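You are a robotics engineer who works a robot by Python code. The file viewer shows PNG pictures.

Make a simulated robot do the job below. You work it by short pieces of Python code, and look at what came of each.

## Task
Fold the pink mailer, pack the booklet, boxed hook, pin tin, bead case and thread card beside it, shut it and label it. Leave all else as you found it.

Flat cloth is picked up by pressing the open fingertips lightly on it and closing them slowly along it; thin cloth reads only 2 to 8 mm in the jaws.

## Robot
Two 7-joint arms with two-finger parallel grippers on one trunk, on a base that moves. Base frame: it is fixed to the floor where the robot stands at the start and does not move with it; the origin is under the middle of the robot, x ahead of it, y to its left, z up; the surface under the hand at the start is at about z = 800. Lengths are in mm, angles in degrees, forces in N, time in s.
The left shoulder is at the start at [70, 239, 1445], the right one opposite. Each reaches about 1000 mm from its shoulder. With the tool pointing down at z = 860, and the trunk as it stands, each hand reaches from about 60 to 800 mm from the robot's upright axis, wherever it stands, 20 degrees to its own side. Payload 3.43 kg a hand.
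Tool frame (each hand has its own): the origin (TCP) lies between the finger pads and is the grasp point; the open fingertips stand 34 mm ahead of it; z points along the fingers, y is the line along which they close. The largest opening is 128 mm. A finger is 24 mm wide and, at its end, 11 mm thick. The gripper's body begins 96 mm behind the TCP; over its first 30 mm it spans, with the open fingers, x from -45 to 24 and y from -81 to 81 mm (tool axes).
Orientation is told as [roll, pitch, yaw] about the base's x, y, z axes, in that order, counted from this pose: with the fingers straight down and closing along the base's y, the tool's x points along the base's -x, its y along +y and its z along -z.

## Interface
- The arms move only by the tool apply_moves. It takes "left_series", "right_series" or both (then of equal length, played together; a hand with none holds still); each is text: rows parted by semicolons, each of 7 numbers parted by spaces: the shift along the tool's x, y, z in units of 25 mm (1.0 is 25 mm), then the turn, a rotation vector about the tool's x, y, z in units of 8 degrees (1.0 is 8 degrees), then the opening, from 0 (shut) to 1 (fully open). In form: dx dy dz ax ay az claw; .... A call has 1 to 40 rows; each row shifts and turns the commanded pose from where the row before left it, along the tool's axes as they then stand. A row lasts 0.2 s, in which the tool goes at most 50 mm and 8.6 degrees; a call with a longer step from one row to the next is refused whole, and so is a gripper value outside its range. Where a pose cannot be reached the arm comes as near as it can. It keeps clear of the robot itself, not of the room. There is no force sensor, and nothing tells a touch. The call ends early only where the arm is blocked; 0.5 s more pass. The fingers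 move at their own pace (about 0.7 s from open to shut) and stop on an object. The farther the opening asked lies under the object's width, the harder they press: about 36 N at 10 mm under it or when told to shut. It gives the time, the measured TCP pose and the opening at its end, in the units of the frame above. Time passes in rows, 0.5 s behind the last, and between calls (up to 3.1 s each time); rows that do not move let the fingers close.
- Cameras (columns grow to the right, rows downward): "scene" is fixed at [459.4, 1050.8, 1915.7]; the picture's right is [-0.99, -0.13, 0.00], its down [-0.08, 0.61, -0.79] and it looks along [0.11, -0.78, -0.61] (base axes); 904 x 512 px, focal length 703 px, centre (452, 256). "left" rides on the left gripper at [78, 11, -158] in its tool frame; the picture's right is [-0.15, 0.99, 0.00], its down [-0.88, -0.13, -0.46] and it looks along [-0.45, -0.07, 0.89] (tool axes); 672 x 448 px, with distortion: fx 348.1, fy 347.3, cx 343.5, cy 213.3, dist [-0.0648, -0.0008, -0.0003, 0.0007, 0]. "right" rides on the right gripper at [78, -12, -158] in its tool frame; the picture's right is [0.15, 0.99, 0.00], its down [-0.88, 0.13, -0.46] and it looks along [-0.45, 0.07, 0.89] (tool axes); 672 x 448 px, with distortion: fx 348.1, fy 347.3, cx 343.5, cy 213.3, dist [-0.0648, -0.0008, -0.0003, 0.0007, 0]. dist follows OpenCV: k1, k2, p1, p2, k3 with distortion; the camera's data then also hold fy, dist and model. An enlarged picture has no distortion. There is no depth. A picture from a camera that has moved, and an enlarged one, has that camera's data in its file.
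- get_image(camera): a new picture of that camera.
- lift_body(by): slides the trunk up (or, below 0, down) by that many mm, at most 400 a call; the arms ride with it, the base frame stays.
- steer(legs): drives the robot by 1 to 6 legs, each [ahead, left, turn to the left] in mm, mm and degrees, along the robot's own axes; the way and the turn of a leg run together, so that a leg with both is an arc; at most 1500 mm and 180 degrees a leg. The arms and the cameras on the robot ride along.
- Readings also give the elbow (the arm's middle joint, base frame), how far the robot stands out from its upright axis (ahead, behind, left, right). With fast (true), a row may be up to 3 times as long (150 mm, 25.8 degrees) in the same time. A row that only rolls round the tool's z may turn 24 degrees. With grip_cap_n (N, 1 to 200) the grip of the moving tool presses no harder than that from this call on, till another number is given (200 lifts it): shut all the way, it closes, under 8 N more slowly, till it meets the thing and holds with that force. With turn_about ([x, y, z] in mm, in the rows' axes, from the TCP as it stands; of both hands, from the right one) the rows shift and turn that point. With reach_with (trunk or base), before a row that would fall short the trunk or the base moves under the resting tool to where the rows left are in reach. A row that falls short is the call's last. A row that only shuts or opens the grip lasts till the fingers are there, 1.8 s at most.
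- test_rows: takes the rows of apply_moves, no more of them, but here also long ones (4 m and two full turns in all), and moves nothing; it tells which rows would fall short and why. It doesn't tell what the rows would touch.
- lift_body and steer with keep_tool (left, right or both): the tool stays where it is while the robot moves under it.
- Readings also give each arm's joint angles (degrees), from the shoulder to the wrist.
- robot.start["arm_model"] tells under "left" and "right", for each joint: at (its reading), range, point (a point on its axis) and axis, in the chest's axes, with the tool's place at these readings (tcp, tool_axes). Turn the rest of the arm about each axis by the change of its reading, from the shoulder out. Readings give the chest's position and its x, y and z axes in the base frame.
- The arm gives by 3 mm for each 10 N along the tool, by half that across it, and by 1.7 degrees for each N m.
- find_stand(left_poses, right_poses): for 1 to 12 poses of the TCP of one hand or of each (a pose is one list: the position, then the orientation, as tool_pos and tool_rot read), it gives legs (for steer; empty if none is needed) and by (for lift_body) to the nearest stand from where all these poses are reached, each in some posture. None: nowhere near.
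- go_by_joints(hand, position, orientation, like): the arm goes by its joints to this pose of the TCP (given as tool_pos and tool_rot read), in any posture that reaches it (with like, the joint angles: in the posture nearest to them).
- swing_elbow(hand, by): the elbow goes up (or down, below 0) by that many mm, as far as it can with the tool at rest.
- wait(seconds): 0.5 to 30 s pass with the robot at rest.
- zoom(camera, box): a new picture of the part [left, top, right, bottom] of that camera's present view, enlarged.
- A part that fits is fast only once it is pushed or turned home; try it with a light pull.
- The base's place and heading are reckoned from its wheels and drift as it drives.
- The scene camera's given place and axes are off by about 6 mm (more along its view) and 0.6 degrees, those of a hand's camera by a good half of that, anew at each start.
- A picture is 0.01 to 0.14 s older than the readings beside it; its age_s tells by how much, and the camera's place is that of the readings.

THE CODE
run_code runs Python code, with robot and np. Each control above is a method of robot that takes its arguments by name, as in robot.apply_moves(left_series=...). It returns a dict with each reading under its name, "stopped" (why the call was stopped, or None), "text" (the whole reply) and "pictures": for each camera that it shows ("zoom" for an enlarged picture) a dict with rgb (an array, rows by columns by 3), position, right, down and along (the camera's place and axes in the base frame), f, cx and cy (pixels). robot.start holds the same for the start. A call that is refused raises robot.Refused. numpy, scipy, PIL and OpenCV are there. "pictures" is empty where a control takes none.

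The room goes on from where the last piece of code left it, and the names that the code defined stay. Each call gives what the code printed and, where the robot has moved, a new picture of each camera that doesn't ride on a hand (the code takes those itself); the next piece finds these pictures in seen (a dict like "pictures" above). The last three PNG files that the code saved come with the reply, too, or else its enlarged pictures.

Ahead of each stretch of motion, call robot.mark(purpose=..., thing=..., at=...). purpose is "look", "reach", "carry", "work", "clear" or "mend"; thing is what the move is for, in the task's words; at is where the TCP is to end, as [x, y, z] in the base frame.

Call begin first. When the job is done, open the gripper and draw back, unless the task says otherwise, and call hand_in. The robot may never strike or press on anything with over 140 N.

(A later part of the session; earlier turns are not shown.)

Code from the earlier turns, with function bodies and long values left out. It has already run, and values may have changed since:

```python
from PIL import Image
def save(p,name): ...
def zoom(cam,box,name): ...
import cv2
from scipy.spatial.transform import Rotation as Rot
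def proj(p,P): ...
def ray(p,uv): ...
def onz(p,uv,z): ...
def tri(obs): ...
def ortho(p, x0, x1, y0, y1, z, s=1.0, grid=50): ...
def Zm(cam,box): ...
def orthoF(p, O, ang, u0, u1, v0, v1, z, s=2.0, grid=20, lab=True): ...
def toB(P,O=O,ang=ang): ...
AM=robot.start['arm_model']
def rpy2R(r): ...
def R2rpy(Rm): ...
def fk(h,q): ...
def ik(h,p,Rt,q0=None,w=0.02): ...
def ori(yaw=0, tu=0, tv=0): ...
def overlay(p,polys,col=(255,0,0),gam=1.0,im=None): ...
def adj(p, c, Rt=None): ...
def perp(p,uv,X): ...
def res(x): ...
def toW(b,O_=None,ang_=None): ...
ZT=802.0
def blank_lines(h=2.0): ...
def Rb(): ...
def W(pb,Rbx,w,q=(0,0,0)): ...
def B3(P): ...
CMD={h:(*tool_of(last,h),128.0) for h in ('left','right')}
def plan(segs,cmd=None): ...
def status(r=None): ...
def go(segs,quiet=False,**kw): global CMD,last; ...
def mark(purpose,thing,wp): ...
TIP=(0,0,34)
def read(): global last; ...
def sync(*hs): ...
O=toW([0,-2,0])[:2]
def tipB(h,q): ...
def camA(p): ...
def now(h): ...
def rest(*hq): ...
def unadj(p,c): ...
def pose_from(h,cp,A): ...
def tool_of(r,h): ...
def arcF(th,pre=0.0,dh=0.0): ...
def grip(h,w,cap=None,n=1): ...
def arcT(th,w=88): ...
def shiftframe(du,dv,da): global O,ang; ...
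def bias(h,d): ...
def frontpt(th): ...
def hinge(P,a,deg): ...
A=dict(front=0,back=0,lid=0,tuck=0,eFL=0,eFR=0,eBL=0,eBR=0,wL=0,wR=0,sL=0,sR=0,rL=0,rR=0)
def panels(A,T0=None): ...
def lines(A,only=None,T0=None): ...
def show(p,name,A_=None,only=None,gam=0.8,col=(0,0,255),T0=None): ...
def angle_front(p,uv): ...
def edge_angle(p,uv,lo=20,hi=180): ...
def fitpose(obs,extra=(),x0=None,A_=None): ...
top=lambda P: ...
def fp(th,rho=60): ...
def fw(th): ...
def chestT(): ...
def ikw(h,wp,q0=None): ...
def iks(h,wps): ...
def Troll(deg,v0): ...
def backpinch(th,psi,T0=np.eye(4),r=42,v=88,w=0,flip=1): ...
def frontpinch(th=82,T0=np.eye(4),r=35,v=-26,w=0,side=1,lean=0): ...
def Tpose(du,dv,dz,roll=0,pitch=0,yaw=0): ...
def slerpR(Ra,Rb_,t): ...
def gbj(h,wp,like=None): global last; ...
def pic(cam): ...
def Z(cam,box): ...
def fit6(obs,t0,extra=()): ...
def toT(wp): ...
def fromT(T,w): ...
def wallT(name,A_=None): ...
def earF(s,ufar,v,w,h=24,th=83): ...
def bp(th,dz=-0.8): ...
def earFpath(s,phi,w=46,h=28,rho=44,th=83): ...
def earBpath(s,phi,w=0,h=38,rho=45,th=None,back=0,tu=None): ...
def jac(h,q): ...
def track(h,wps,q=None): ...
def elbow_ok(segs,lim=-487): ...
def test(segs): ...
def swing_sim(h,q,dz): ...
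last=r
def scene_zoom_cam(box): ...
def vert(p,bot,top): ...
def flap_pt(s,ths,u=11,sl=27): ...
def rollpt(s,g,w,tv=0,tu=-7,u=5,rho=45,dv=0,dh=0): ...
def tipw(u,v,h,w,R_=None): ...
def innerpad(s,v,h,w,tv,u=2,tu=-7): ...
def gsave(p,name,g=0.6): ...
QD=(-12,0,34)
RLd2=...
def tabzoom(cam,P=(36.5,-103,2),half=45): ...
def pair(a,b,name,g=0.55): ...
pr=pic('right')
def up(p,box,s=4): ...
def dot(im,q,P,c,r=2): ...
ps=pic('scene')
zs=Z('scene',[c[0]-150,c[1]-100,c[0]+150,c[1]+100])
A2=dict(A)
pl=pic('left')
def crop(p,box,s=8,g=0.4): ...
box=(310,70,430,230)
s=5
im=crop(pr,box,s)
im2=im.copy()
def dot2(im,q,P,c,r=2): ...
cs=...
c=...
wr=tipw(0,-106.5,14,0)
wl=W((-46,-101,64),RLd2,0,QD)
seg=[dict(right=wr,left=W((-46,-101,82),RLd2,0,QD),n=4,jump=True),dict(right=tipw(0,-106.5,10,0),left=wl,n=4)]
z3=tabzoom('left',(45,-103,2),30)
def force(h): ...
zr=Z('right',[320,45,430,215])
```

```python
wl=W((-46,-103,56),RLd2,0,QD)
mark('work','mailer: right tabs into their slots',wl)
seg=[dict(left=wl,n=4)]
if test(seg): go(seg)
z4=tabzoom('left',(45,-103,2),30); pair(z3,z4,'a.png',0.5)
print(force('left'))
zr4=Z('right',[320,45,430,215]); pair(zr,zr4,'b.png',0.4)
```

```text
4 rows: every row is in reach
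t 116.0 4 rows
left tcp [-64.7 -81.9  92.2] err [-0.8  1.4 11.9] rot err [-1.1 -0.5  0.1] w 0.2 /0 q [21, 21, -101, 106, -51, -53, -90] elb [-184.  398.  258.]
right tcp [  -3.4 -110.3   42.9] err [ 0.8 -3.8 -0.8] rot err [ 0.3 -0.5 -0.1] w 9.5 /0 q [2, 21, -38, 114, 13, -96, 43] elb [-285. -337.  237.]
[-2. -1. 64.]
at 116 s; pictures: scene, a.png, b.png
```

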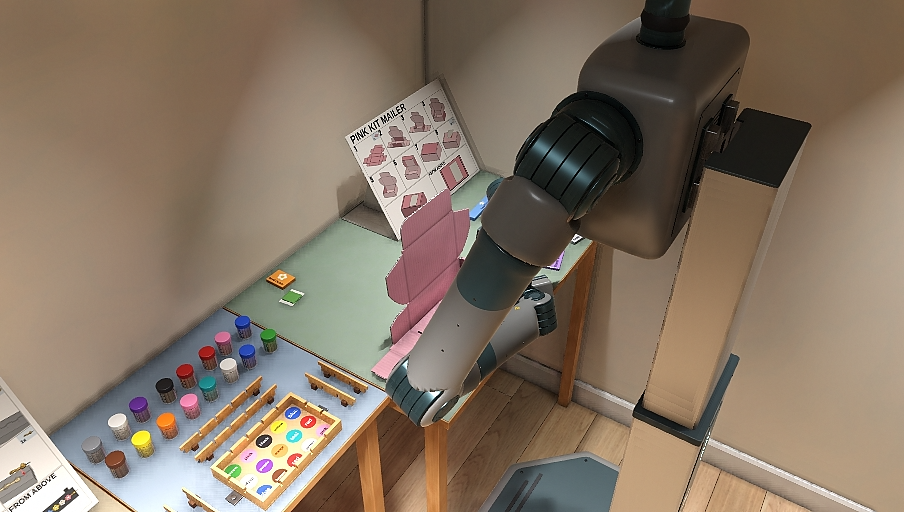

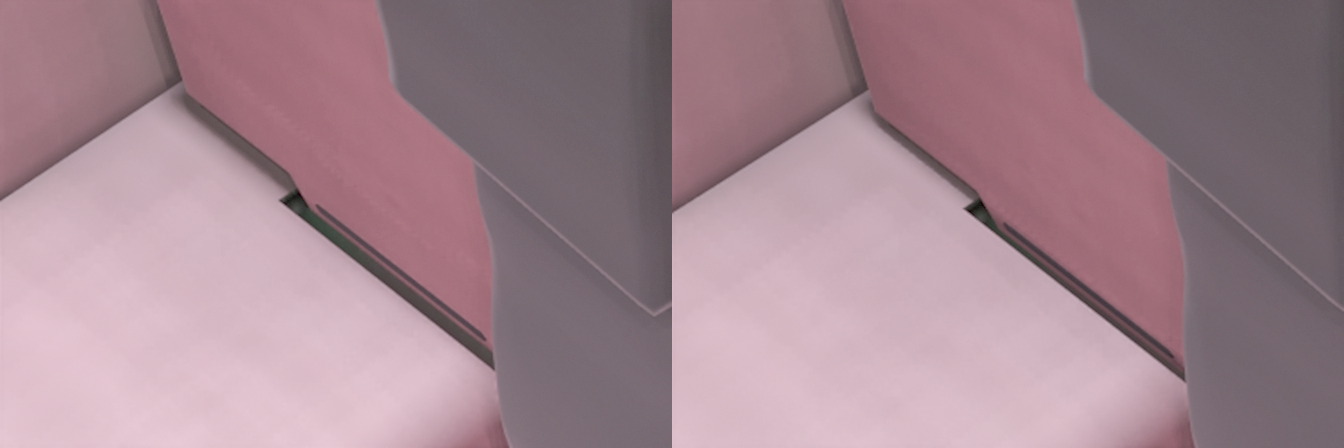

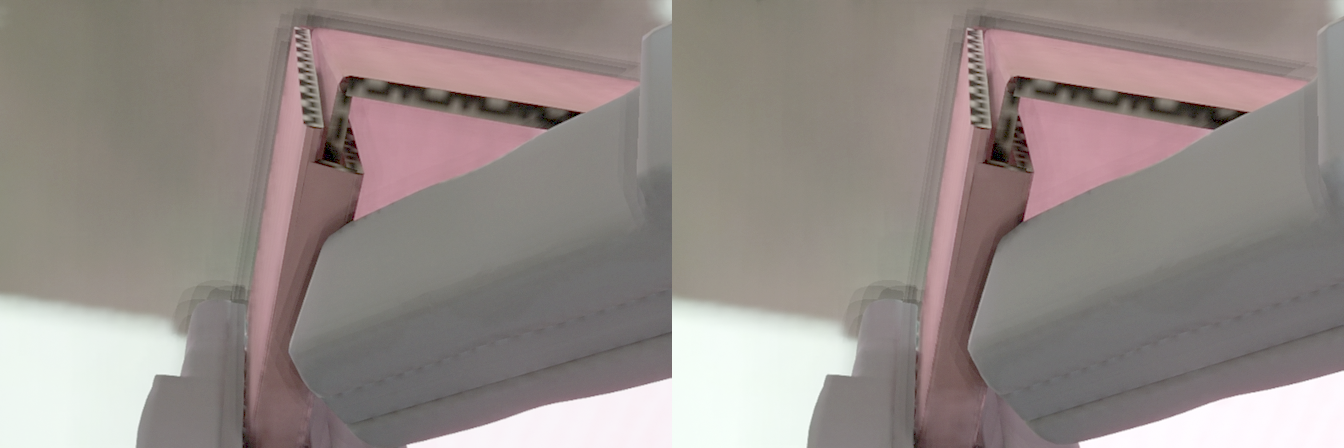

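```python
wl=W((-46,-104,52),RLd2,0,QD)
mark('work','mailer: right tabs into their slots',wl)
seg=[dict(left=wl,right=tipw(0,-107.5,4,0),n=3)]
if test(seg): go(seg,grip_cap_n=12)
z5=tabzoom('left',(45,-103,2),30); pair(z4,z5,'a.png',0.5)
print(force('left'))
zr5=Z('right',[320,45,430,215]); pair(zr4,zr5,'b.png',0.4)
```

```text
right elbow nearest the wall: -318 at row 3; end [  3.  20. -39. 113.  13. -96.  43.] [-314. -318.  238.]
3 rows: every row is in reach
t 117.4 3 rows
left tcp [-64.7 -81.6  91. ] err [-0.7  2.7 14.7] rot err [-1.5 -0.9  0.2] w 0.2 /0 q [21, 21, -101, 105, -52, -52, -90] elb [-186.  398.  259.]
right tcp [  -3.4 -110.5   42.5] err [ 0.8 -3.   4.8] rot err [ 0.6 -0.3  0.1] w 9.2 /0 q [2, 21, -38, 114, 14, -96, 43] elb [-284. -340.  240.]
[ 2. -1. 78.]
at 117 s; pictures: scene, a.png, b.png
```

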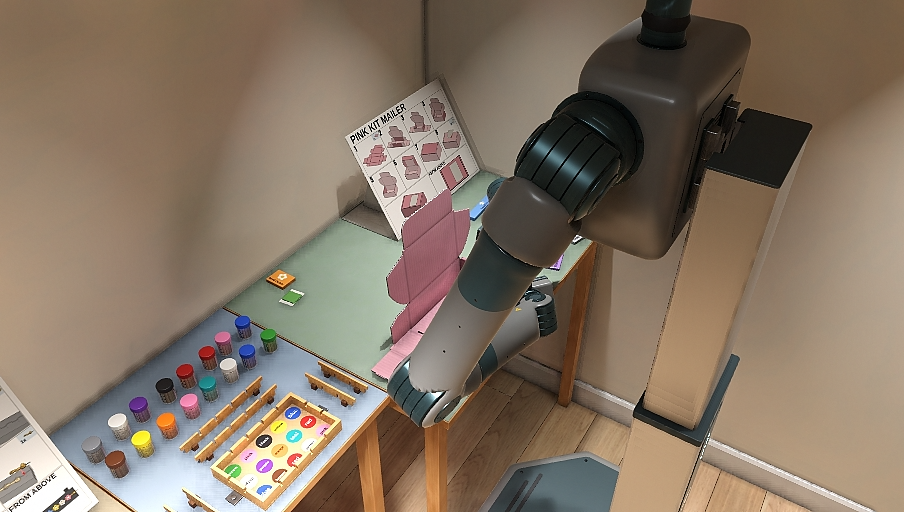

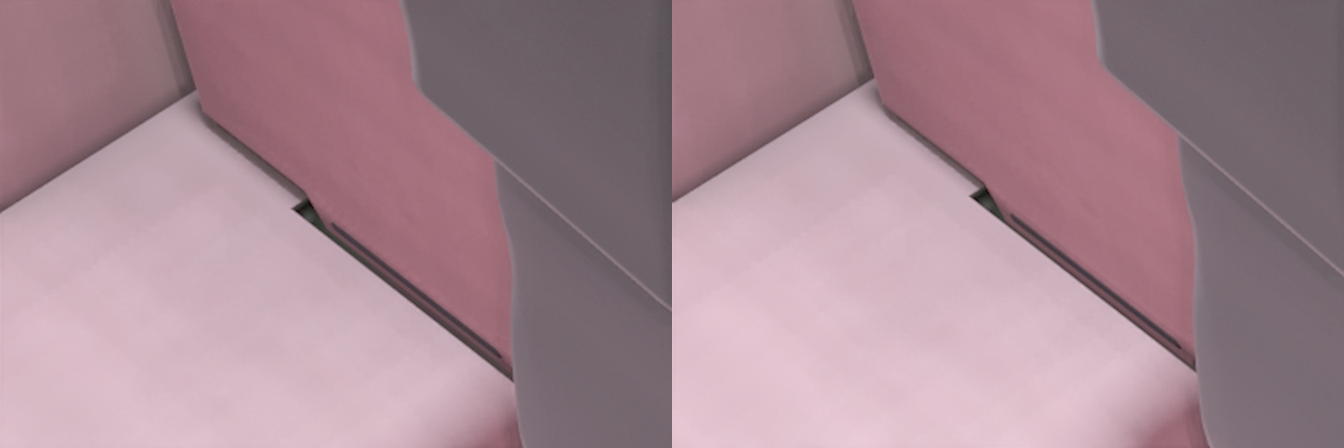

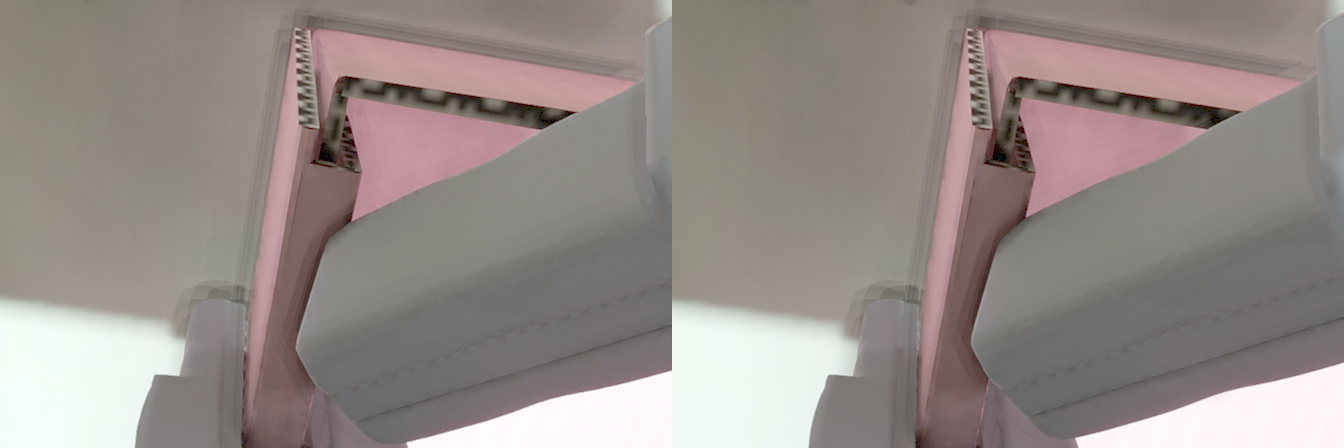

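```python
wl=W((-46,-102,84),RLd2,0,QD)
mark('clear','mailer: right side wall',wl)
seg=[dict(right=tipw(0,-106.5,9,0),n=1),dict(right=tipw(0,-106.5,10,16),n=2,jump=True),dict(left=wl,n=4)]
if test(seg): go(seg,grip_cap_n=12)
z6=tabzoom('left',(45,-103,2),30); pair(z5,z6,'a.png',0.5)
zr6=Z('right',[320,45,430,215]); pair(zr5,zr6,'b.png',0.4)
```

```text
right elbow nearest the wall: -317 at row 7; end [  3.  20. -38. 114.  13. -97.  43.] [-313. -317.  237.]
7 rows: every row is in reach
t 120.0 7 rows
left tcp [-63.5 -84.4 107.9] err [ 0.5 -2.2 -0.4] rot err [ 0.4  0.6 -0.3] w 0.2 /0 q [23, 21, -102, 110, -46, -56, -95] elb [-170.  398.  262.]
right tcp [  -2.3 -108.6   42.7] err [ 1.9 -2.1 -1. ] rot err [ 0.1 -0.2  0.2] w 16.0 /16 q [3, 21, -39, 114, 13, -97, 44] elb [-279. -339.  235.]
at 120 s; pictures: scene, a.png, b.png
```

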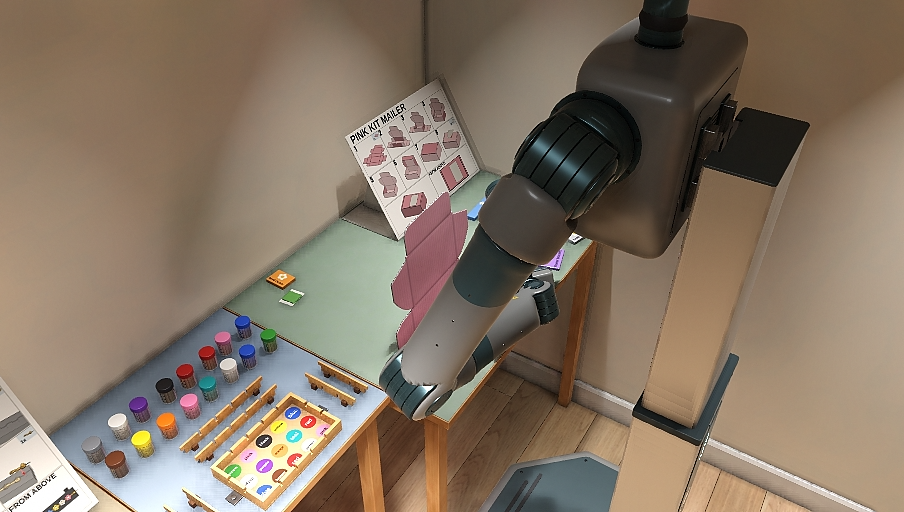

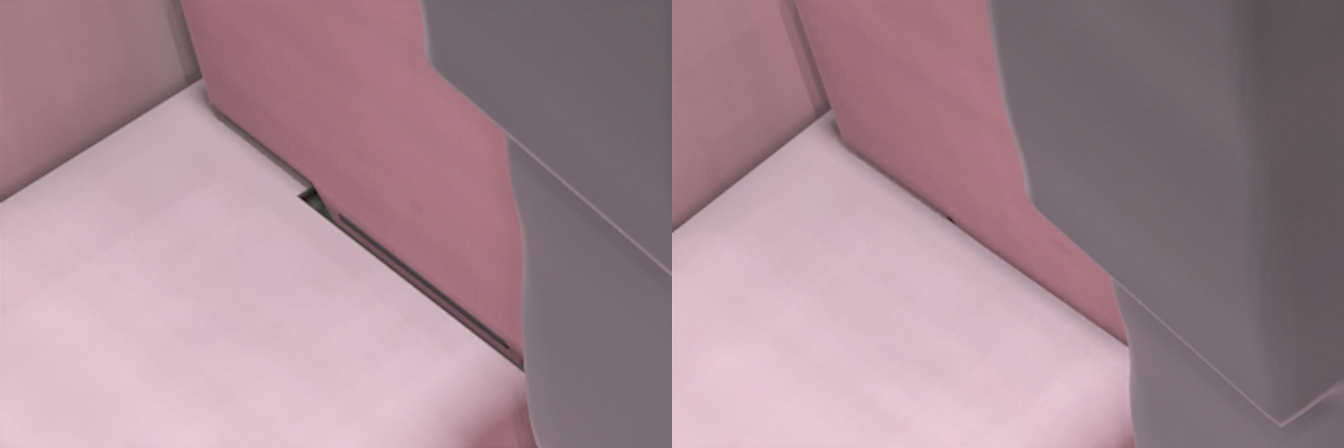

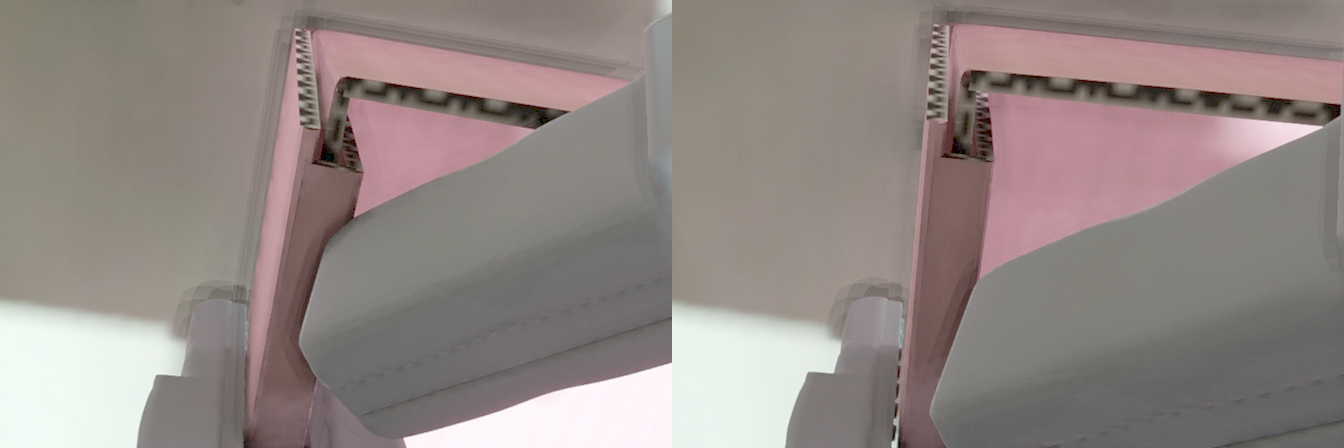

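```python
A['front']=87; A['back']=85
pl=pic('left'); pr=pic('right'); ps=pic('scene')
show(pl,'a.png',gam=0.6); show(pr,'b.png',gam=0.6)
c=proj(ps,toW((60,0,120))); zs=Z('scene',[c[0]-150,c[1]-100,c[0]+150,c[1]+100]); show(zs,'c.png')
```

```text
at 120 s; pictures: a.png, b.png, c.png
```

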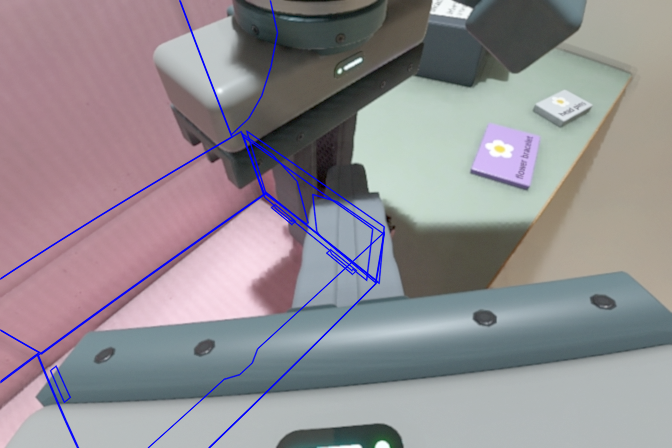

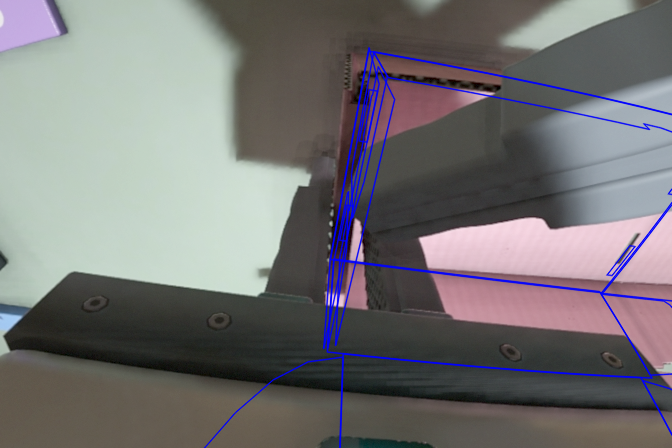

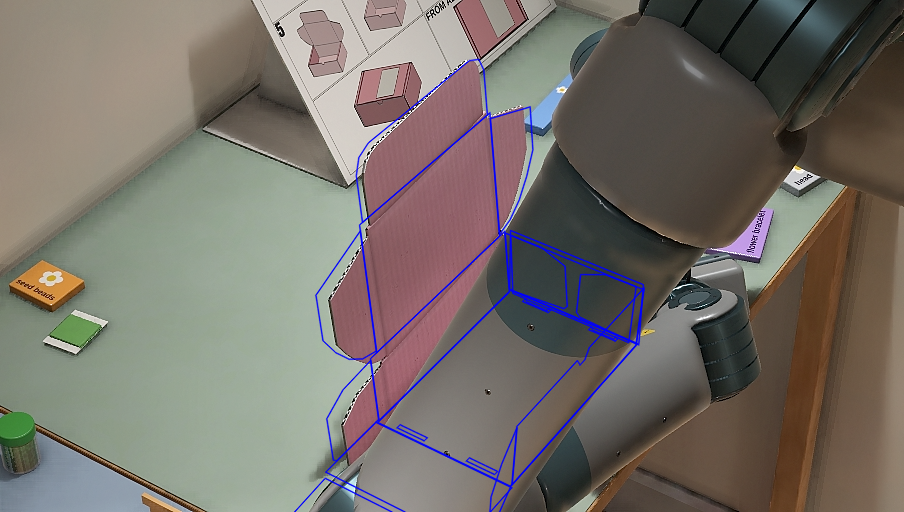

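```python
za=Z('right',[320,30,410,120]); zb=Z('right',[570,220,660,300]); zc=Z('left',[180,160,320,280])
pair(za,zb,'a.png',0.5); gsave(zc,'b.png',0.6)
```

```text
at 120 s; pictures: a.png, b.png
```

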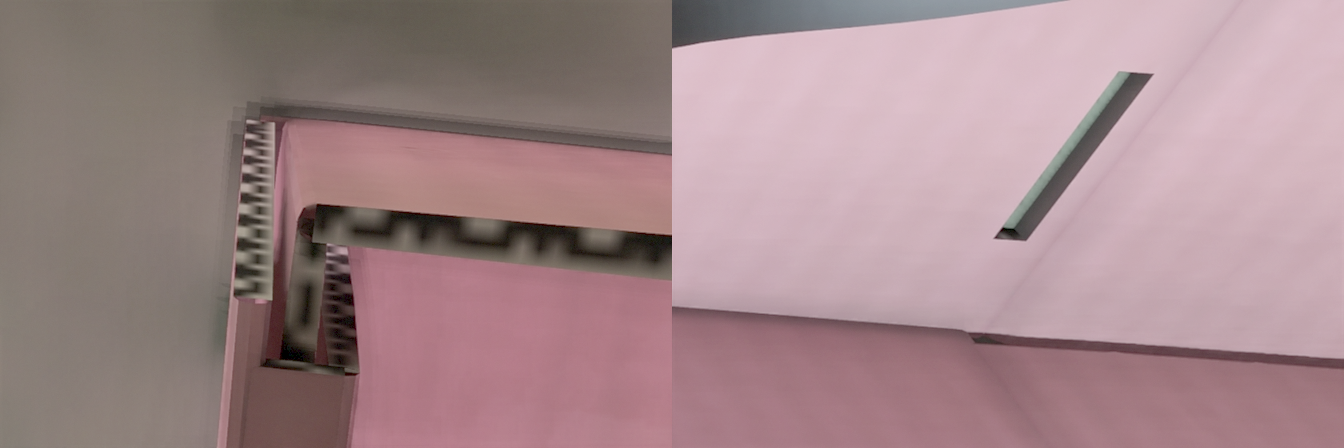

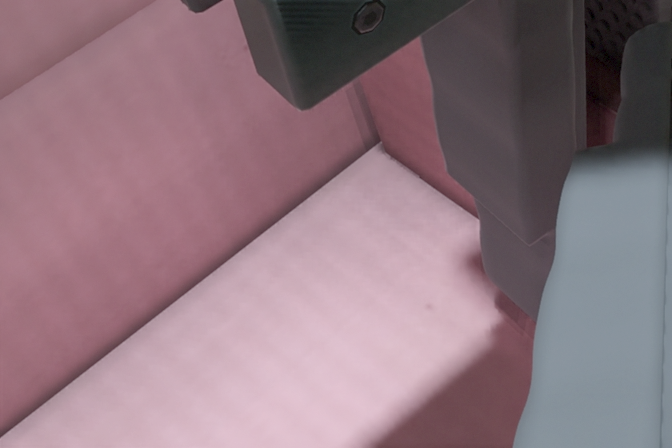

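```python
obs=[(za,(260,120),(-71,-108.5,1.5)),
     (zb,(1117-672,72),(22,100,2.5)),(zb,(1153-672,74),(22,104.5,2.5)),(zb,(994-672,238),(51,100,2.5)),
     (zb,(0,306),[(68.2,-50,2.5),(68.2,50,2.5)]),(zb,(280,328),[(68.2,-50,2.5),(68.2,50,2.5)]),
     (zc,(0,440),[(68.2,-50,2.5),(68.2,50,2.5)]),(zc,(378,143),[(68.2,-50,2.5),(68.2,50,2.5)]),
     (zc,(470,216),[(0,-100,2.5),(50,-100,2.5)]),
     (za,(640,150),[(-70.7,-50,1.5),(-70.7,50,1.5)]),
     (za,(500,240),lambda P:P['front'][[1,2]]),
     (za,(305,225),lambda P:P['front'][1])]
x=fitpose(obs,('front',))
```

```text
du,dv,da [-5.   -4.19  3.84] {'front': np.float64(85.7)} res [-0.9 -1.6 -0.1 -0.3 -0.3 -0.6 -0.2 -0.2 -0.4 -0.2 -0.1 -0.3  0.   0.
  2.9  2.3  1.4 -0.8  0.1 -0.2 -0.1 -0. ]
at 120 s; pictures: none, as the robot has not moved
```

```python
shiftframe(*x[:3]); A['front']=86
def earF2(s,ufar,v,w,h=28,th=86,yaw=90):
    T=hinge((-69.5,0,1),(0,1,0),th-90); Rm=T[:3,:3]@ori(yaw*s,0,0)
    return W((T@np.array([-69.5+ufar-w/2,v,h,1]))[:3],Rm,w,TIP)
def earFpath2(s,phi,w=46,h=28,rho=44,th=86,yaw=90):
    f=np.radians(phi); d=5.5*abs(np.cos(f))+12*abs(np.sin(f))+1.2
    a=rho*np.sin(f)-d*np.cos(f); v=106+rho*np.cos(f)+d*np.sin(f)
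    return earF2(s,a-5.5,s*v,w,h,th,yaw)
def mix(a,b,t,dp=(0,0,0),w=None):
    return (a[0]+(b[0]-a[0])*t+Rb()@np.array(dp,float),a[1]@Rot.from_rotvec(Rot.from_matrix(a[1].T@b[1]).as_rotvec()*t).as_matrix(),a[2]+(b[2]-a[2])*t if w is None else w)
for yaw in (90,-90):
    hov=earFpath2(1,-32,h=92,yaw=yaw)
    seg=[dict(left=mix(CMD['left'],hov,0.2,(0,0,22)),right=tipw(0,-103.5,6,14)),dict(left=hov,right=tipw(0,-103.5,-3.5,14))]
    seg2=[dict(left=earFpath2(1,-32,yaw=yaw))]+[dict(left=earFpath2(1,f,yaw=yaw)) for f in (0,30,60,90,110,130)]+[dict(left=earF2(1,27,74,32,yaw=yaw)),dict(left=earF2(1,19.5,68,20,yaw=yaw))]
    print(yaw,test(seg+seg2))
    rows,cur,tr=plan(seg+seg2)
    for t,(q,e) in list(zip(tr,track('left',[t['left'] for t in tr])))[::3]:
        p,Rm,w=t['left']; print(B3(p+Rm@TIP).round(),q.round(),e.round())
```

```text
right elbow nearest the wall: -328 at row 2; end [  3.  22. -40. 112.  14. -94.  41.] [-306. -327.  240.]
20 rows: every row is in reach
90 True
[-53. -76. 104.] [  27.   24. -104.  117.  -36.  -59. -104.] [-171.  432.  279.]
[-82.  -9. 105.] [  39.   27. -111.  130.   -9.  -70. -123.] [-107.  457.  331.]
[-111.   63.   94.] [  49.   26. -116.  135.   14.  -80. -134.] [-57. 450. 373.]
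[-138.  137.   87.] [  55.   22. -120.  135.   34.  -90. -143.] [-23. 423. 399.]
[-106.  150.   25.] [  54.   25. -122.  125.   31.  -79. -149.] [-33. 444. 397.]
[-56. 119.  29.] [  58.   22. -119.  119.   39.  -76. -153.] [-10. 422. 416.]
[-60.  74.  29.] [  57.   16. -118.  115.   41.  -78. -152.] [ -4. 378. 404.]
right elbow nearest the wall: -328 at row 4; end [  3.  22. -40. 112.  14. -94.  41.] [-306. -327.  240.]
28 rows: every row is in reach
-90 True
[-46. -85. 100.] [  20.   21. -100.  112.  -46.  -60.  -93.] [-211.  415.  256.]
[-55. -48. 116.] [ 13.  21. -93. 119. -43. -73. -88.] [-260.  410.  241.]
[-68.  -5. 109.] [  5.  19. -85. 123. -40. -84. -80.] [-312.  396.  229.]
[-84.  37. 101.] [ -2.  16. -76. 127. -34. -94. -72.] [-355.  379.  223.]
[-103.   76.   95.] [  -8.   14.  -64.  131.  -26. -103.  -63.] [-390.  362.  222.]
[-124.  114.   90.] [ -12.   11.  -50.  134.  -15. -111.  -55.] [-420.  344.  223.]
[-136.  137.   56.] [ -11.   15.  -46.  131.   -0. -110.  -39.] [-403.  380.  227.]
[-88. 150.  27.] [  -7.   16.  -42.  124.    4. -105.  -41.] [-374.  390.  226.]
[-54. 104.  29.] [  -1.   10.  -44.  118.    4. -107.  -41.] [-335.  345.  218.]
[-62.  68.  29.] [  -1.    7.  -47.  115.    1. -107.  -39.] [-333.  315.  215.]
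at 120 s; pictures: scene
```

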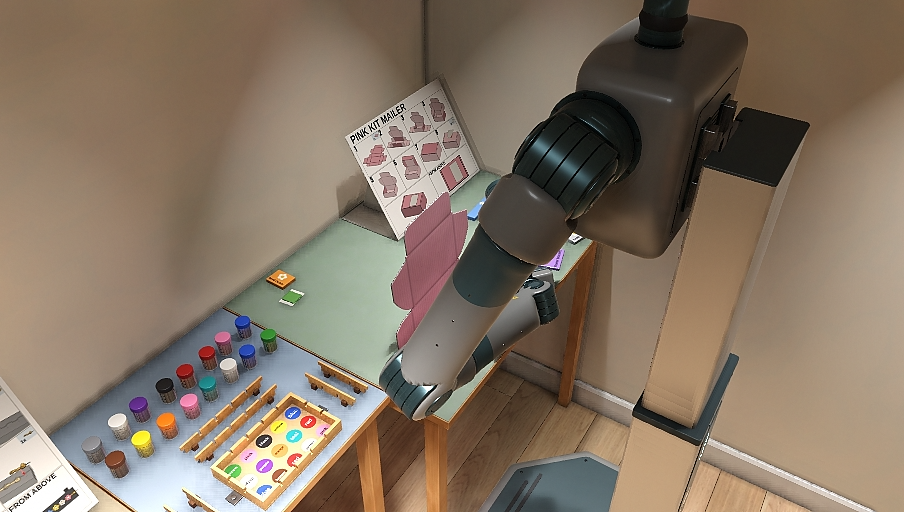

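```python
hov=earFpath2(1,-32,h=92)
mark('reach','mailer: left front ear',earFpath2(1,-32))
seg=[dict(left=mix(CMD['left'],hov,0.2,(0,0,22)),right=tipw(0,-103.5,6,14)),dict(left=hov,right=tipw(0,-103.5,-3.5,14))]
go(seg,grip_cap_n=200); print(force('right'))
pl=pic('left'); show(pl,'a.png',gam=0.7); pr=pic('right'); show(pr,'b.png',gam=0.6)
```

```text
t 122.9 10 rows
left tcp [-138.3  136.7  123.4] err [ 2.  -0.1  2. ] rot err [ 0.5  0.6 -0.2] w 46.4 /46 q [56, 22, -121, 136, 35, -90, -142] elb [ 37. 410. 400.]
right tcp [  -3.3 -104.5   35.1] err [ 0.9 -1.   4.9] rot err [0.4 0.2 0.1] w 14.2 /14 q [3, 22, -40, 113, 15, -95, 41] elb [-293. -320.  241.]
[17. -3. 23.]
at 123 s; pictures: scene, a.png, b.png
```

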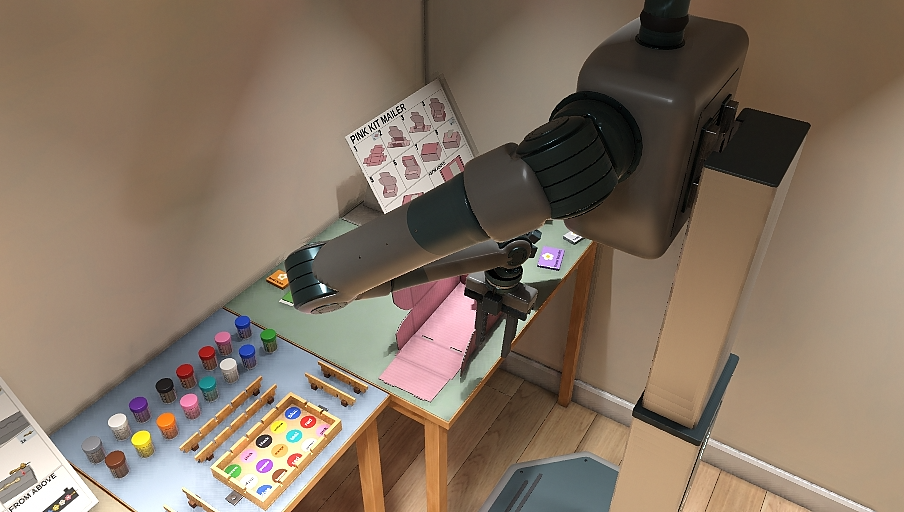

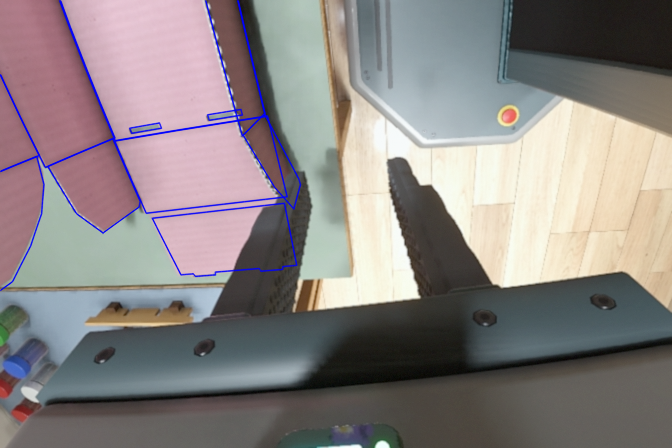

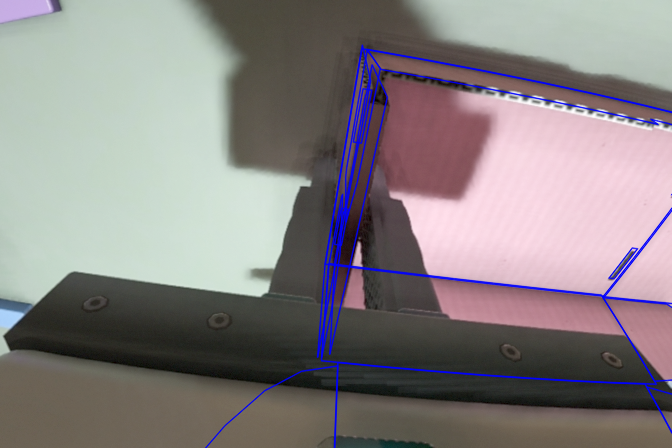

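```python
A['eFL']=0
end=earF2(1,19.5,68,20)
mark('work','mailer: left front ear',end)
seg=[dict(left=earFpath2(1,-18,h=45),right=tipw(0,-103.5,-6,14)),dict(left=earFpath2(1,-8))]+[dict(left=earFpath2(1,f,w=w)) for f,w in ((15,46),(38,46),(60,46),(80,46),(100,45),(118,44),(135,40))]+[dict(left=earF2(1,27,74,31)),dict(left=end),dict(left=end,n=1)]
if test(seg): go(seg)
A['eFL']=158
pl=pic('left'); show(pl,'a.png',gam=0.7); pr=pic('right'); show(pr,'b.png',gam=0.6)
```

```text
right elbow nearest the wall: -327 at row 1; end [  3.  21. -40. 111.  14. -94.  41.] [-307. -326.  239.]
13 rows: every row is in reach
t 125.8 13 rows
left tcp [-64.2  67.6  63. ] err [ 0.1 -0.4  0.5] rot err [ 0.3  0.6 -0.1] w 19.8 /20 q [58, 15, -118, 115, 42, -78, -151] elb [ 51. 359. 406.]
right tcp [  -2.9 -104.4   35. ] err [ 1.3 -0.9  7.3] rot err [0.5 0.2 0.1] w 14.2 /14 q [3, 22, -40, 113, 15, -95, 41] elb [-293. -320.  241.]
at 126 s; pictures: scene, a.png, b.png
```

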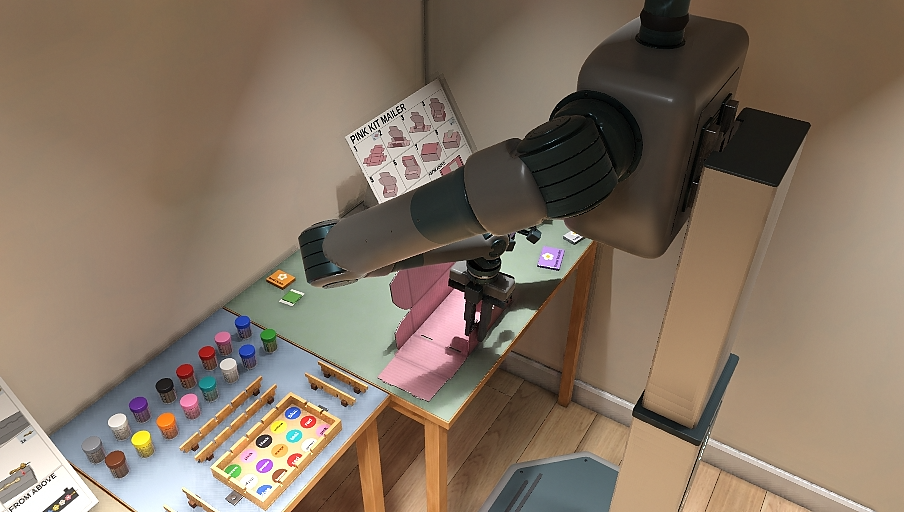

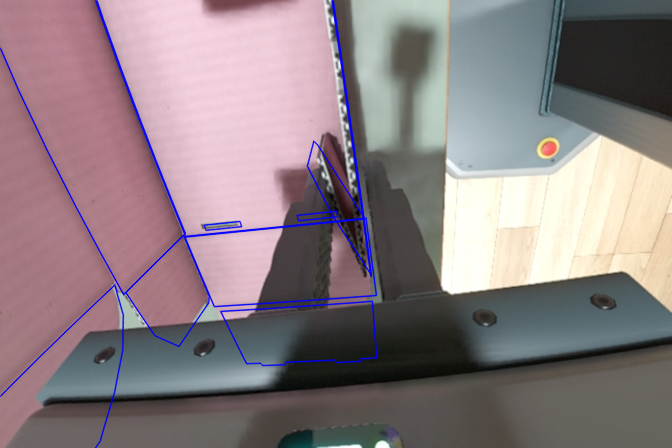

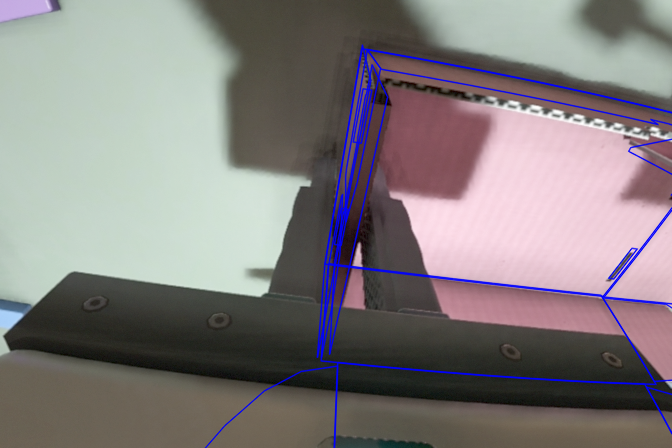

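```python
def handboxes(w):
    return [((-12,12),(w/2,w/2+11),(-9,34)),((-12,12),(-w/2-11,-w/2),(-9,34)),
            ((-13,13),(w/2,w/2+17),(-96,-9)),((-13,13),(-w/2-17,-w/2),(-96,-9)),
            ((-45,24),(-81,81),(-126,-96)),((-45,45),(-50,50),(-240,-126)),((24,120),(-35,35),(-200,-140))]
BN=['f+','f-','F+','F-','palm','body','cam']
def polypts(poly,step=3):
    out=[]; c=poly.mean(0)
    for a,b in zip(poly,np.roll(poly,-1,0)):
        n=max(2,int(np.linalg.norm(b-a)/step)); e=a+(b-a)*np.linspace(0,1,n)[:,None]
        for s in (1,.85,.7,.5,.25): out.append(c+(e-c)*s)
    return np.vstack(out)
def clear(wp,pts):
    """smallest distance of box-frame points to the hand, and which part"""
    p,Rm,w=wp; q=(toW(pts)-p)@Rm; best=(1e9,'')
    for n,b in zip(BN,handboxes(w)):
        lo=np.array([x[0] for x in b]); hi=np.array([x[1] for x in b])
        d=np.maximum(lo-q,q-hi); dist=np.where((d<0).all(1),d.max(1),np.linalg.norm(np.maximum(d,0),axis=1)).min()
        if dist<best[0]: best=(round(float(dist),1),n)
    return best
def report(segs,h,names,A_=None,T0=None,every=1):
    P=panels(A if A_ is None else A_,T0); pts={n:polypts(P[n]) for n in names}
    for i,t in enumerate(plan(segs)[2]):
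        if i%every==0: p,Rm,w=t[h]; print(i,B3(p+Rm@TIP).round(),{n:clear(t[h],v) for n,v in pts.items()})
print(toW(np.zeros((2,3))))
A['eFL']=83; A['front']=88
b0=earBpath(1,0,back=9); 
out=W((88,200,52),ori(0,0,45),0,TIP)
up1=earFpath2(1,78,h=70,w=44)
def tipmix(a,b,t,tip,w):
    m=mix(a,b,t); return (toW(tip)-m[1]@np.array(TIP,float),m[1],float(w))
segA=[dict(left=earFpath2(1,135,w=40,h=30)),dict(left=earFpath2(1,105,h=36,w=44)),dict(left=up1),dict(left=tipmix(up1,out,0.25,(-45,150,95),30)),dict(left=tipmix(up1,out,0.75,(35,205,70),0)),dict(left=out)]
segB=[dict(left=b0)]+[dict(left=earBpath(1,f)) for f in (15,35,55,75,95,115,132,147,159)]
print(test(segA+segB))
report(segA+segB,'left',['eFL','front','eBL','wL','back'])
```

```text
Traceback (most recent call last):
  File "code114", line 24, in <module>
    print(toW(np.zeros((2,3))))
          ~~~^^^^^^^^^^^^^^^^^
  File "code16", line 4, in toW
    return np.array([O_[0]+b[0]*np.cos(a)-b[1]*np.sin(a),O_[1]+b[0]*np.sin(a)+b[1]*np.cos(a),b[2]+ZT])
                                                                                             ~^^^
IndexError: index 2 is out of bounds for axis 0 with size 2
at 126 s; pictures: none, as the robot has not moved
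```

```python
def toWn(pts): return np.asarray(pts,float)@Rb().T+np.r_[O,ZT]
def clear(wp,pts):
    p,Rm,w=wp; q=(toWn(pts)-p)@Rm; best=(1e9,'')
    for n,b in zip(BN,handboxes(w)):
        lo=np.array([x[0] for x in b]); hi=np.array([x[1] for x in b])
        d=np.maximum(lo-q,q-hi); dist=np.where((d<0).all(1),d.max(1),np.linalg.norm(np.maximum(d,0),axis=1)).min()
        if dist<best[0]: best=(round(float(dist),1),n)
    return best
A['eFL']=83; A['front']=88
b0=earBpath(1,0,back=9); 
out=W((88,200,52),ori(0,0,45),0,TIP)
up1=earFpath2(1,78,h=70,w=44)
def tipmix(a,b,t,tip,w):
    m=mix(a,b,t); return (toW(tip)-m[1]@np.array(TIP,float),m[1],float(w))
segA=[dict(left=earFpath2(1,135,w=40,h=30)),dict(left=earFpath2(1,105,h=36,w=44)),dict(left=up1),dict(left=tipmix(up1,out,0.25,(-45,150,95),30)),dict(left=tipmix(up1,out,0.75,(35,205,70),0)),dict(left=out)]
segB=[dict(left=b0)]+[dict(left=earBpath(1,f)) for f in (15,35,55,75,95,115,132,147,159)]
print(test(segA+segB))
report(segA+segB,'left',['eFL','front','eBL','wL','back'])
```

```text
26 rows: left hand would fall short: row 10, 11, 12, 13, 20, 21 (row 10: joint 3, 7 at its end (1 is at the shoulder); short by 11.0 mm and 5.0 degrees; another posture of the arm reaches the last pose; with reach_with the robot looks for a place from which the rows are in reach)
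False
0 [-56.  84.  31.] {'eFL': (11.2, 'f+'), 'front': (5.8, 'f+'), 'eBL': (97.8, 'f-'), 'wL': (68.3, 'palm'), 'back': (97.4, 'f-')}
1 [-53. 108.  37.] {'eFL': (-4.9, 'f-'), 'front': (4.6, 'f+'), 'eBL': (92.9, 'f-'), 'wL': (65.8, 'palm'), 'back': (92.9, 'f-')}
2 [-62. 129.  71.] {'eFL': (7.2, 'f-'), 'front': (16.1, 'f+'), 'eBL': (104.2, 'f-'), 'wL': (77.2, 'palm'), 'back': (104.8, 'f-')}
3 [-56. 136.  79.] {'eFL': (16.9, 'f-'), 'front': (21.5, 'f+'), 'eBL': (100.5, 'f-'), 'wL': (81.0, 'palm'), 'back': (104.4, 'f-')}
4 [-50. 143.  87.] {'eFL': (27.5, 'f-'), 'front': (32.1, 'f+'), 'eBL': (98.3, 'f-'), 'wL': (83.7, 'palm'), 'back': (105.3, 'f-')}
5 [-45. 150.  95.] {'eFL': (38.5, 'f-'), 'front': (44.1, 'f+'), 'eBL': (97.9, 'f-'), 'wL': (88.1, 'palm'), 'back': (106.9, 'f-')}
6 [-31. 159.  91.] {'eFL': (42.5, 'f-'), 'front': (56.3, 'f+'), 'eBL': (86.2, 'f-'), 'wL': (80.7, 'palm'), 'back': (99.4, 'f-')}
7 [-17. 168.  86.] {'eFL': (49.3, 'f-'), 'front': (71.3, 'f+'), 'eBL': (75.4, 'f-'), 'wL': (75.8, 'palm'), 'back': (94.0, 'f-')}
8 [ -4. 177.  82.] {'eFL': (56.3, 'f-'), 'front': (87.2, 'f+'), 'eBL': (65.1, 'f-'), 'wL': (70.1, 'f-'), 'back': (91.1, 'f-')}
9 [ 10. 186.  78.] {'eFL': (64.7, 'f-'), 'front': (103.0, 'f-'), 'eBL': (55.7, 'f-'), 'wL': (66.4, 'f-'), 'back': (90.8, 'f-')}
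10 [ 22. 196.  74.] {'eFL': (75.6, 'f-'), 'front': (117.6, 'f-'), 'eBL': (47.9, 'f-'), 'wL': (66.2, 'f-'), 'back': (93.2, 'f-')}
11 [ 35. 205.  70.] {'eFL': (88.5, 'f-'), 'front': (132.3, 'f-'), 'eBL': (44.0, 'f-'), 'wL': (69.6, 'f-'), 'back': (98.2, 'f-')}
12 [ 53. 203.  64.] {'eFL': (94.4, 'f-'), 'front': (144.3, 'f-'), 'eBL': (31.9, 'f-'), 'wL': (64.4, 'f-'), 'back': (91.1, 'f-')}
13 [ 71. 201.  58.] {'eFL': (103.1, 'f-'), 'front': (157.2, 'f-'), 'eBL': (25.1, 'f-'), 'wL': (63.2, 'f-'), 'back': (87.1, 'f-')}
14 [ 88. 200.  52.] {'eFL': (114.1, 'f-'), 'front': (170.8, 'f-'), 'eBL': (22.0, 'f-'), 'wL': (65.6, 'f-'), 'back': (86.2, 'f-')}
15 [ 92. 176.  44.] {'eFL': (101.8, 'f-'), 'front': (163.0, 'f-'), 'eBL': (5.6, 'f-'), 'wL': (51.1, 'F-'), 'back': (62.0, 'f-')}
16 [ 95. 151.  36.] {'eFL': (94.5, 'f-'), 'front': (158.8, 'f-'), 'eBL': (8.8, 'f-'), 'wL': (25.7, 'palm'), 'back': (38.6, 'f-')}
17 [ 76. 153.  38.] {'eFL': (76.8, 'f-'), 'front': (140.2, 'f-'), 'eBL': (-5.4, 'f-'), 'wL': (28.6, 'palm'), 'back': (39.6, 'f-')}
18 [ 60. 152.  39.] {'eFL': (61.5, 'f-'), 'front': (124.2, 'f-'), 'eBL': (0.5, 'f+'), 'wL': (30.1, 'palm'), 'back': (38.6, 'f-')}
19 [ 44. 144.  40.] {'eFL': (43.7, 'f-'), 'front': (106.8, 'f-'), 'eBL': (15.5, 'f+'), 'wL': (36.4, 'palm'), 'back': (35.9, 'f-')}
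20 [ 33. 129.  41.] {'eFL': (26.9, 'f-'), 'front': (89.0, 'F-'), 'eBL': (27.5, 'f+'), 'wL': (43.3, 'f-'), 'back': (35.2, 'f-')}
21 [ 27. 110.  42.] {'eFL': (15.3, 'f-'), 'front': (74.5, 'F-'), 'eBL': (32.6, 'f+'), 'wL': (44.6, 'f-'), 'back': (34.9, 'f+')}
22 [28. 96. 42.] {'eFL': (14.0, 'f-'), 'front': (71.2, 'F-'), 'eBL': (31.8, 'f+'), 'wL': (43.5, 'f-'), 'back': (31.9, 'f+')}
23 [32. 84. 41.] {'eFL': (15.1, 'F+'), 'front': (72.7, 'F-'), 'eBL': (30.5, 'f+'), 'wL': (41.1, 'f-'), 'back': (28.1, 'f+')}
24 [39. 75. 41.] {'eFL': (19.9, 'F+'), 'front': (77.4, 'F-'), 'eBL': (29.1, 'f+'), 'wL': (36.4, 'f-'), 'back': (22.2, 'f+')}
25 [46. 68. 40.] {'eFL': (25.7, 'F+'), 'front': (83.3, 'F-'), 'eBL': (25.6, 'f+'), 'wL': (30.6, 'f-'), 'back': (14.4, 'f+')}
at 126 s; pictures: scene
```

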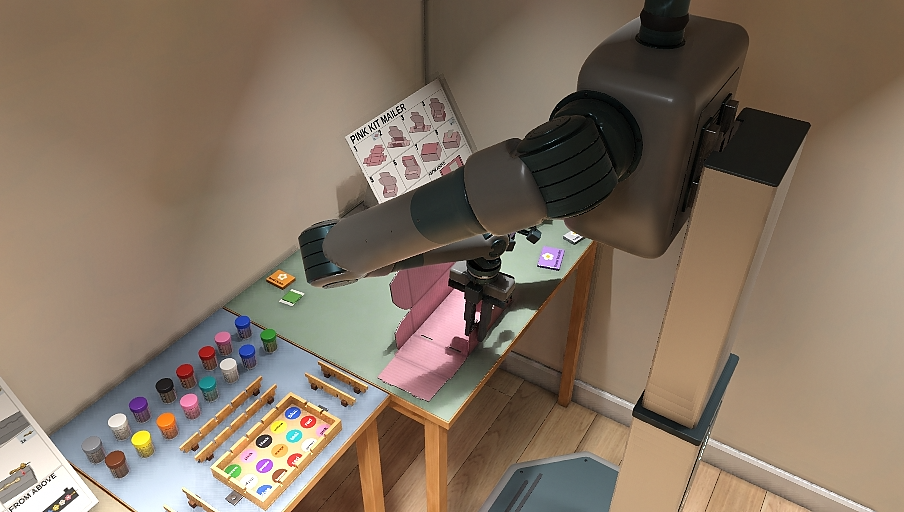

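```python
print(AM['left']['range'])
out=W((97,200,50),ori(0,0,45),0,TIP)
rows,cur,tr=plan(segA+segB)
for t,(q,e) in list(zip(tr,track('left',[t['left'] for t in tr])))[::2]:
    p,Rm,w=t['left']; print(B3(p+Rm@TIP).round(),q.round(),e.round())
for q0 in ([0,20,-40,115,0,-90,-40],[20,30,-70,115,0,-70,-60],[0,30,-20,115,-30,-70,-60]):
    q,e,pts=ikw('left',out,q0); print('sol',np.round(q),np.round(e,1),pts[3].round())
    rows,cur,tr=plan(segB,dict(CMD,left=out))
    for t,(q_,e) in list(zip(tr,track('left',[t['left'] for t in tr],q)))[::3]: print('   ',q_.round(),e.round())
```

```text
[[-66.0, 170.0], [-23.0, 147.0], [-147.0, 147.0], [2.0, 144.0], [-164.0, 164.0], [-115.0, 115.0], [-172.0, 172.0]]
[-56.  84.  31.] [  58.   17. -119.  116.   41.  -76. -152.] [ -1. 386. 413.]
[-62. 129.  71.] [  62.   23. -119.  126.   41.  -79. -151.] [  0. 431. 440.]
[-50. 143.  87.] [  65.   29. -125.  131.   30.  -73. -160.] [ -3. 469. 466.]
[-31. 159.  91.] [  69.   35. -131.  132.   19.  -62. -172.] [-14. 512. 495.]
[ -4. 177.  82.] [  78.   36. -145.  128.    3.  -44. -172.] [ -3. 521. 545.]
[ 22. 196.  74.] [  80.   40. -147.  120.  -15.  -27. -172.] [-18. 549. 562.]
[ 53. 203.  64.] [  77.   45. -143.  109.  -36.   -8. -171.] [-46. 577. 547.]
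[ 88. 200.  52.] [  50.   52. -100.   95.  -64.   24. -169.] [-128.  606.  457.]
[ 95. 151.  36.] [  57.   45. -111.   93.  -59.   17. -169.] [-82. 566. 456.]
[ 60. 152.  39.] [  64.   44. -129.  102.  -58.   -4. -169.] [-63. 566. 485.]
[ 33. 129.  41.] [  70.   34. -147.  109.  -52.  -33. -172.] [-16. 513. 493.]
[28. 96. 42.] [  69.   28. -147.  111.  -47.  -43. -172.] [  4. 470. 482.]
[39. 75. 41.] [  70.   25. -147.  109.  -44.  -43. -172.] [ 14. 449. 482.]
sol [   4.    5.   12.   93.   50. -102.    0.] 0.0 [-237.  340.  222.]
    [   4.    3.   10.   93.   48. -100.    1.] [-287.  318.  221.]
    [ -4.  -0.  10. 102.  46. -94.  -1.] [-349.  294.  215.]
    [-16.  -7.   9. 111.  43. -80. -10.] [-436.  242.  226.]
    [-15. -10.   6. 109.  39. -79.  -9.] [-424.  220.  227.]
sol [  5.  27. -14.  93.  70. -79.  14.] 0.0 [-229.  480.  262.]
    [  5.  24. -16.  93.  68. -78.  15.] [-282.  458.  255.]
    [ -3.  23. -16. 102.  62. -71.  16.] [-338.  450.  246.]
    [-14.  18. -16. 111.  50. -57.  14.] [-420.  415.  240.]
    [-12.  14. -18. 109.  46. -58.  15.] [-405.  386.  230.]
sol [   8.   -6.   26.   93.   35. -112.  -11.] 0.0 [-216.  263.  226.]
    [   9.  -11.   29.   93.   30. -112.  -14.] [-255.  223.  231.]
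    [   6.  -22.   39.  102.   21. -112.  -27.] [-284.  144.  246.]
    [-11. -23.  26. 111.  34. -93. -26.] [-397.  136.  246.]
    [-11. -23.  20. 109.  32. -88. -22.] [-399.  133.  248.]
at 126 s; pictures: none, as the robot has not moved
```

```python
segA=[dict(left=earFpath2(1,135,w=40,h=30)),dict(left=earFpath2(1,105,h=36,w=44)),dict(left=up1),dict(left=tipmix(up1,out,0.25,(-45,150,95),30)),dict(left=tipmix(up1,out,0.75,(38,205,70),0)),dict(left=out)]
rows,cur,tr=plan(segA+segB)
for dz in (-150,-190):
    q=swing_sim('left',last['left_joint angles'],dz); print(dz,q.round())
    for t,(q_,e) in list(zip(tr,track('left',[t['left'] for t in tr],q)))[::3]: print('   ',q_.round(),e.round())
# joint interpolation from above the front ear
top_=earFpath2(1,78,h=110,w=44)
qa=track('left',[t['left'] for t in plan(segA[:3]+[dict(left=top_)])[2]])[-1][0]
hov2=W((60,215,80),ori(0,0,45),0,TIP)
qb=ikw('left',hov2,[5,27,-14,93,70,-79,14])[0]
c,Rc=chestT()
for t in np.linspace(0,1,9):
    P,Rm,J,ps=jac('left',qa+(qb-qa)*t); print(round(t,2),B3(c+Rc@(P+Rm@np.array(TIP))).round(),(Rb().T@Rc@Rm)[:,2].round(2),(Rb().T@Rc@Rm)[:,0].round(2))
```

```text
-150 [  20.   18.  -73.  115.   22. -102. -189.]
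    [  38.   23.  -93.  116.   33.  -91. -172.] [-100.  424.  322.]
    [  46.   32. -101.  129.   33.  -87. -172.] [-77. 486. 378.]
    [  69.   35. -131.  132.   19.  -62. -172.] [-14. 512. 496.]
    [  80.   38. -147.  124.   -5.  -35. -172.] [ -8. 534. 557.]
    [  76.   45. -142.  108.  -36.   -7. -171.] [-46. 576. 546.]
    [  54.   48. -107.   93.  -59.   20. -171.] [-100.  585.  458.]
    [  64.   44. -128.  102.  -56.   -4. -171.] [-64. 566. 484.]
    [  69.   30. -147.  111.  -49.  -42. -172.] [ -4. 486. 484.]
    [  70.   25. -147.  109.  -44.  -43. -172.] [ 14. 449. 482.]
-190 [   2.    8.  -50.  115.    4. -108. -215.]
    [  38.   23.  -93.  116.   33.  -91. -172.] [-100.  424.  322.]
    [  46.   32. -101.  129.   33.  -87. -172.] [-77. 486. 378.]
    [  69.   35. -131.  132.   19.  -62. -172.] [-14. 512. 496.]
    [  80.   38. -147.  124.   -5.  -35. -172.] [ -8. 534. 557.]
    [  76.   45. -142.  108.  -36.   -7. -171.] [-46. 576. 546.]
    [  54.   48. -107.   93.  -59.   20. -171.] [-100.  585.  458.]
    [  64.   44. -128.  102.  -56.   -4. -171.] [-64. 566. 484.]
    [  69.   30. -147.  111.  -49.  -42. -172.] [ -4. 486. 484.]
    [  70.   25. -147.  109.  -44.  -43. -172.] [ 14. 449. 482.]
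0.0 [-65. 129. 111.] [ 0.07 -0.   -1.  ] [-0. -1. -0.]
0.12 [-66.  75. 117.] [-0.01 -0.11 -0.99] [ 0.51 -0.86  0.09]
0.25 [-57.  37. 126.] [-0.09 -0.23 -0.97] [ 0.89 -0.46  0.03]
0.38 [-38.  18. 134.] [-0.14 -0.33 -0.93] [ 0.98  0.06 -0.17]
0.5 [-13.  18. 137.] [-0.17 -0.44 -0.88] [ 0.75  0.53 -0.41]
0.62 [ 14.  38. 132.] [-0.17 -0.53 -0.83] [ 0.24  0.79 -0.56]
0.75 [ 39.  79. 120.] [-0.14 -0.61 -0.78] [-0.35  0.76 -0.54]
0.88 [ 56. 138. 101.] [-0.08 -0.67 -0.73] [-0.82  0.46 -0.33]
1.0 [ 60. 215.  80.] [-0.   -0.71 -0.71] [-1.  0.  0.]
at 126 s; pictures: none, as the robot has not moved
```

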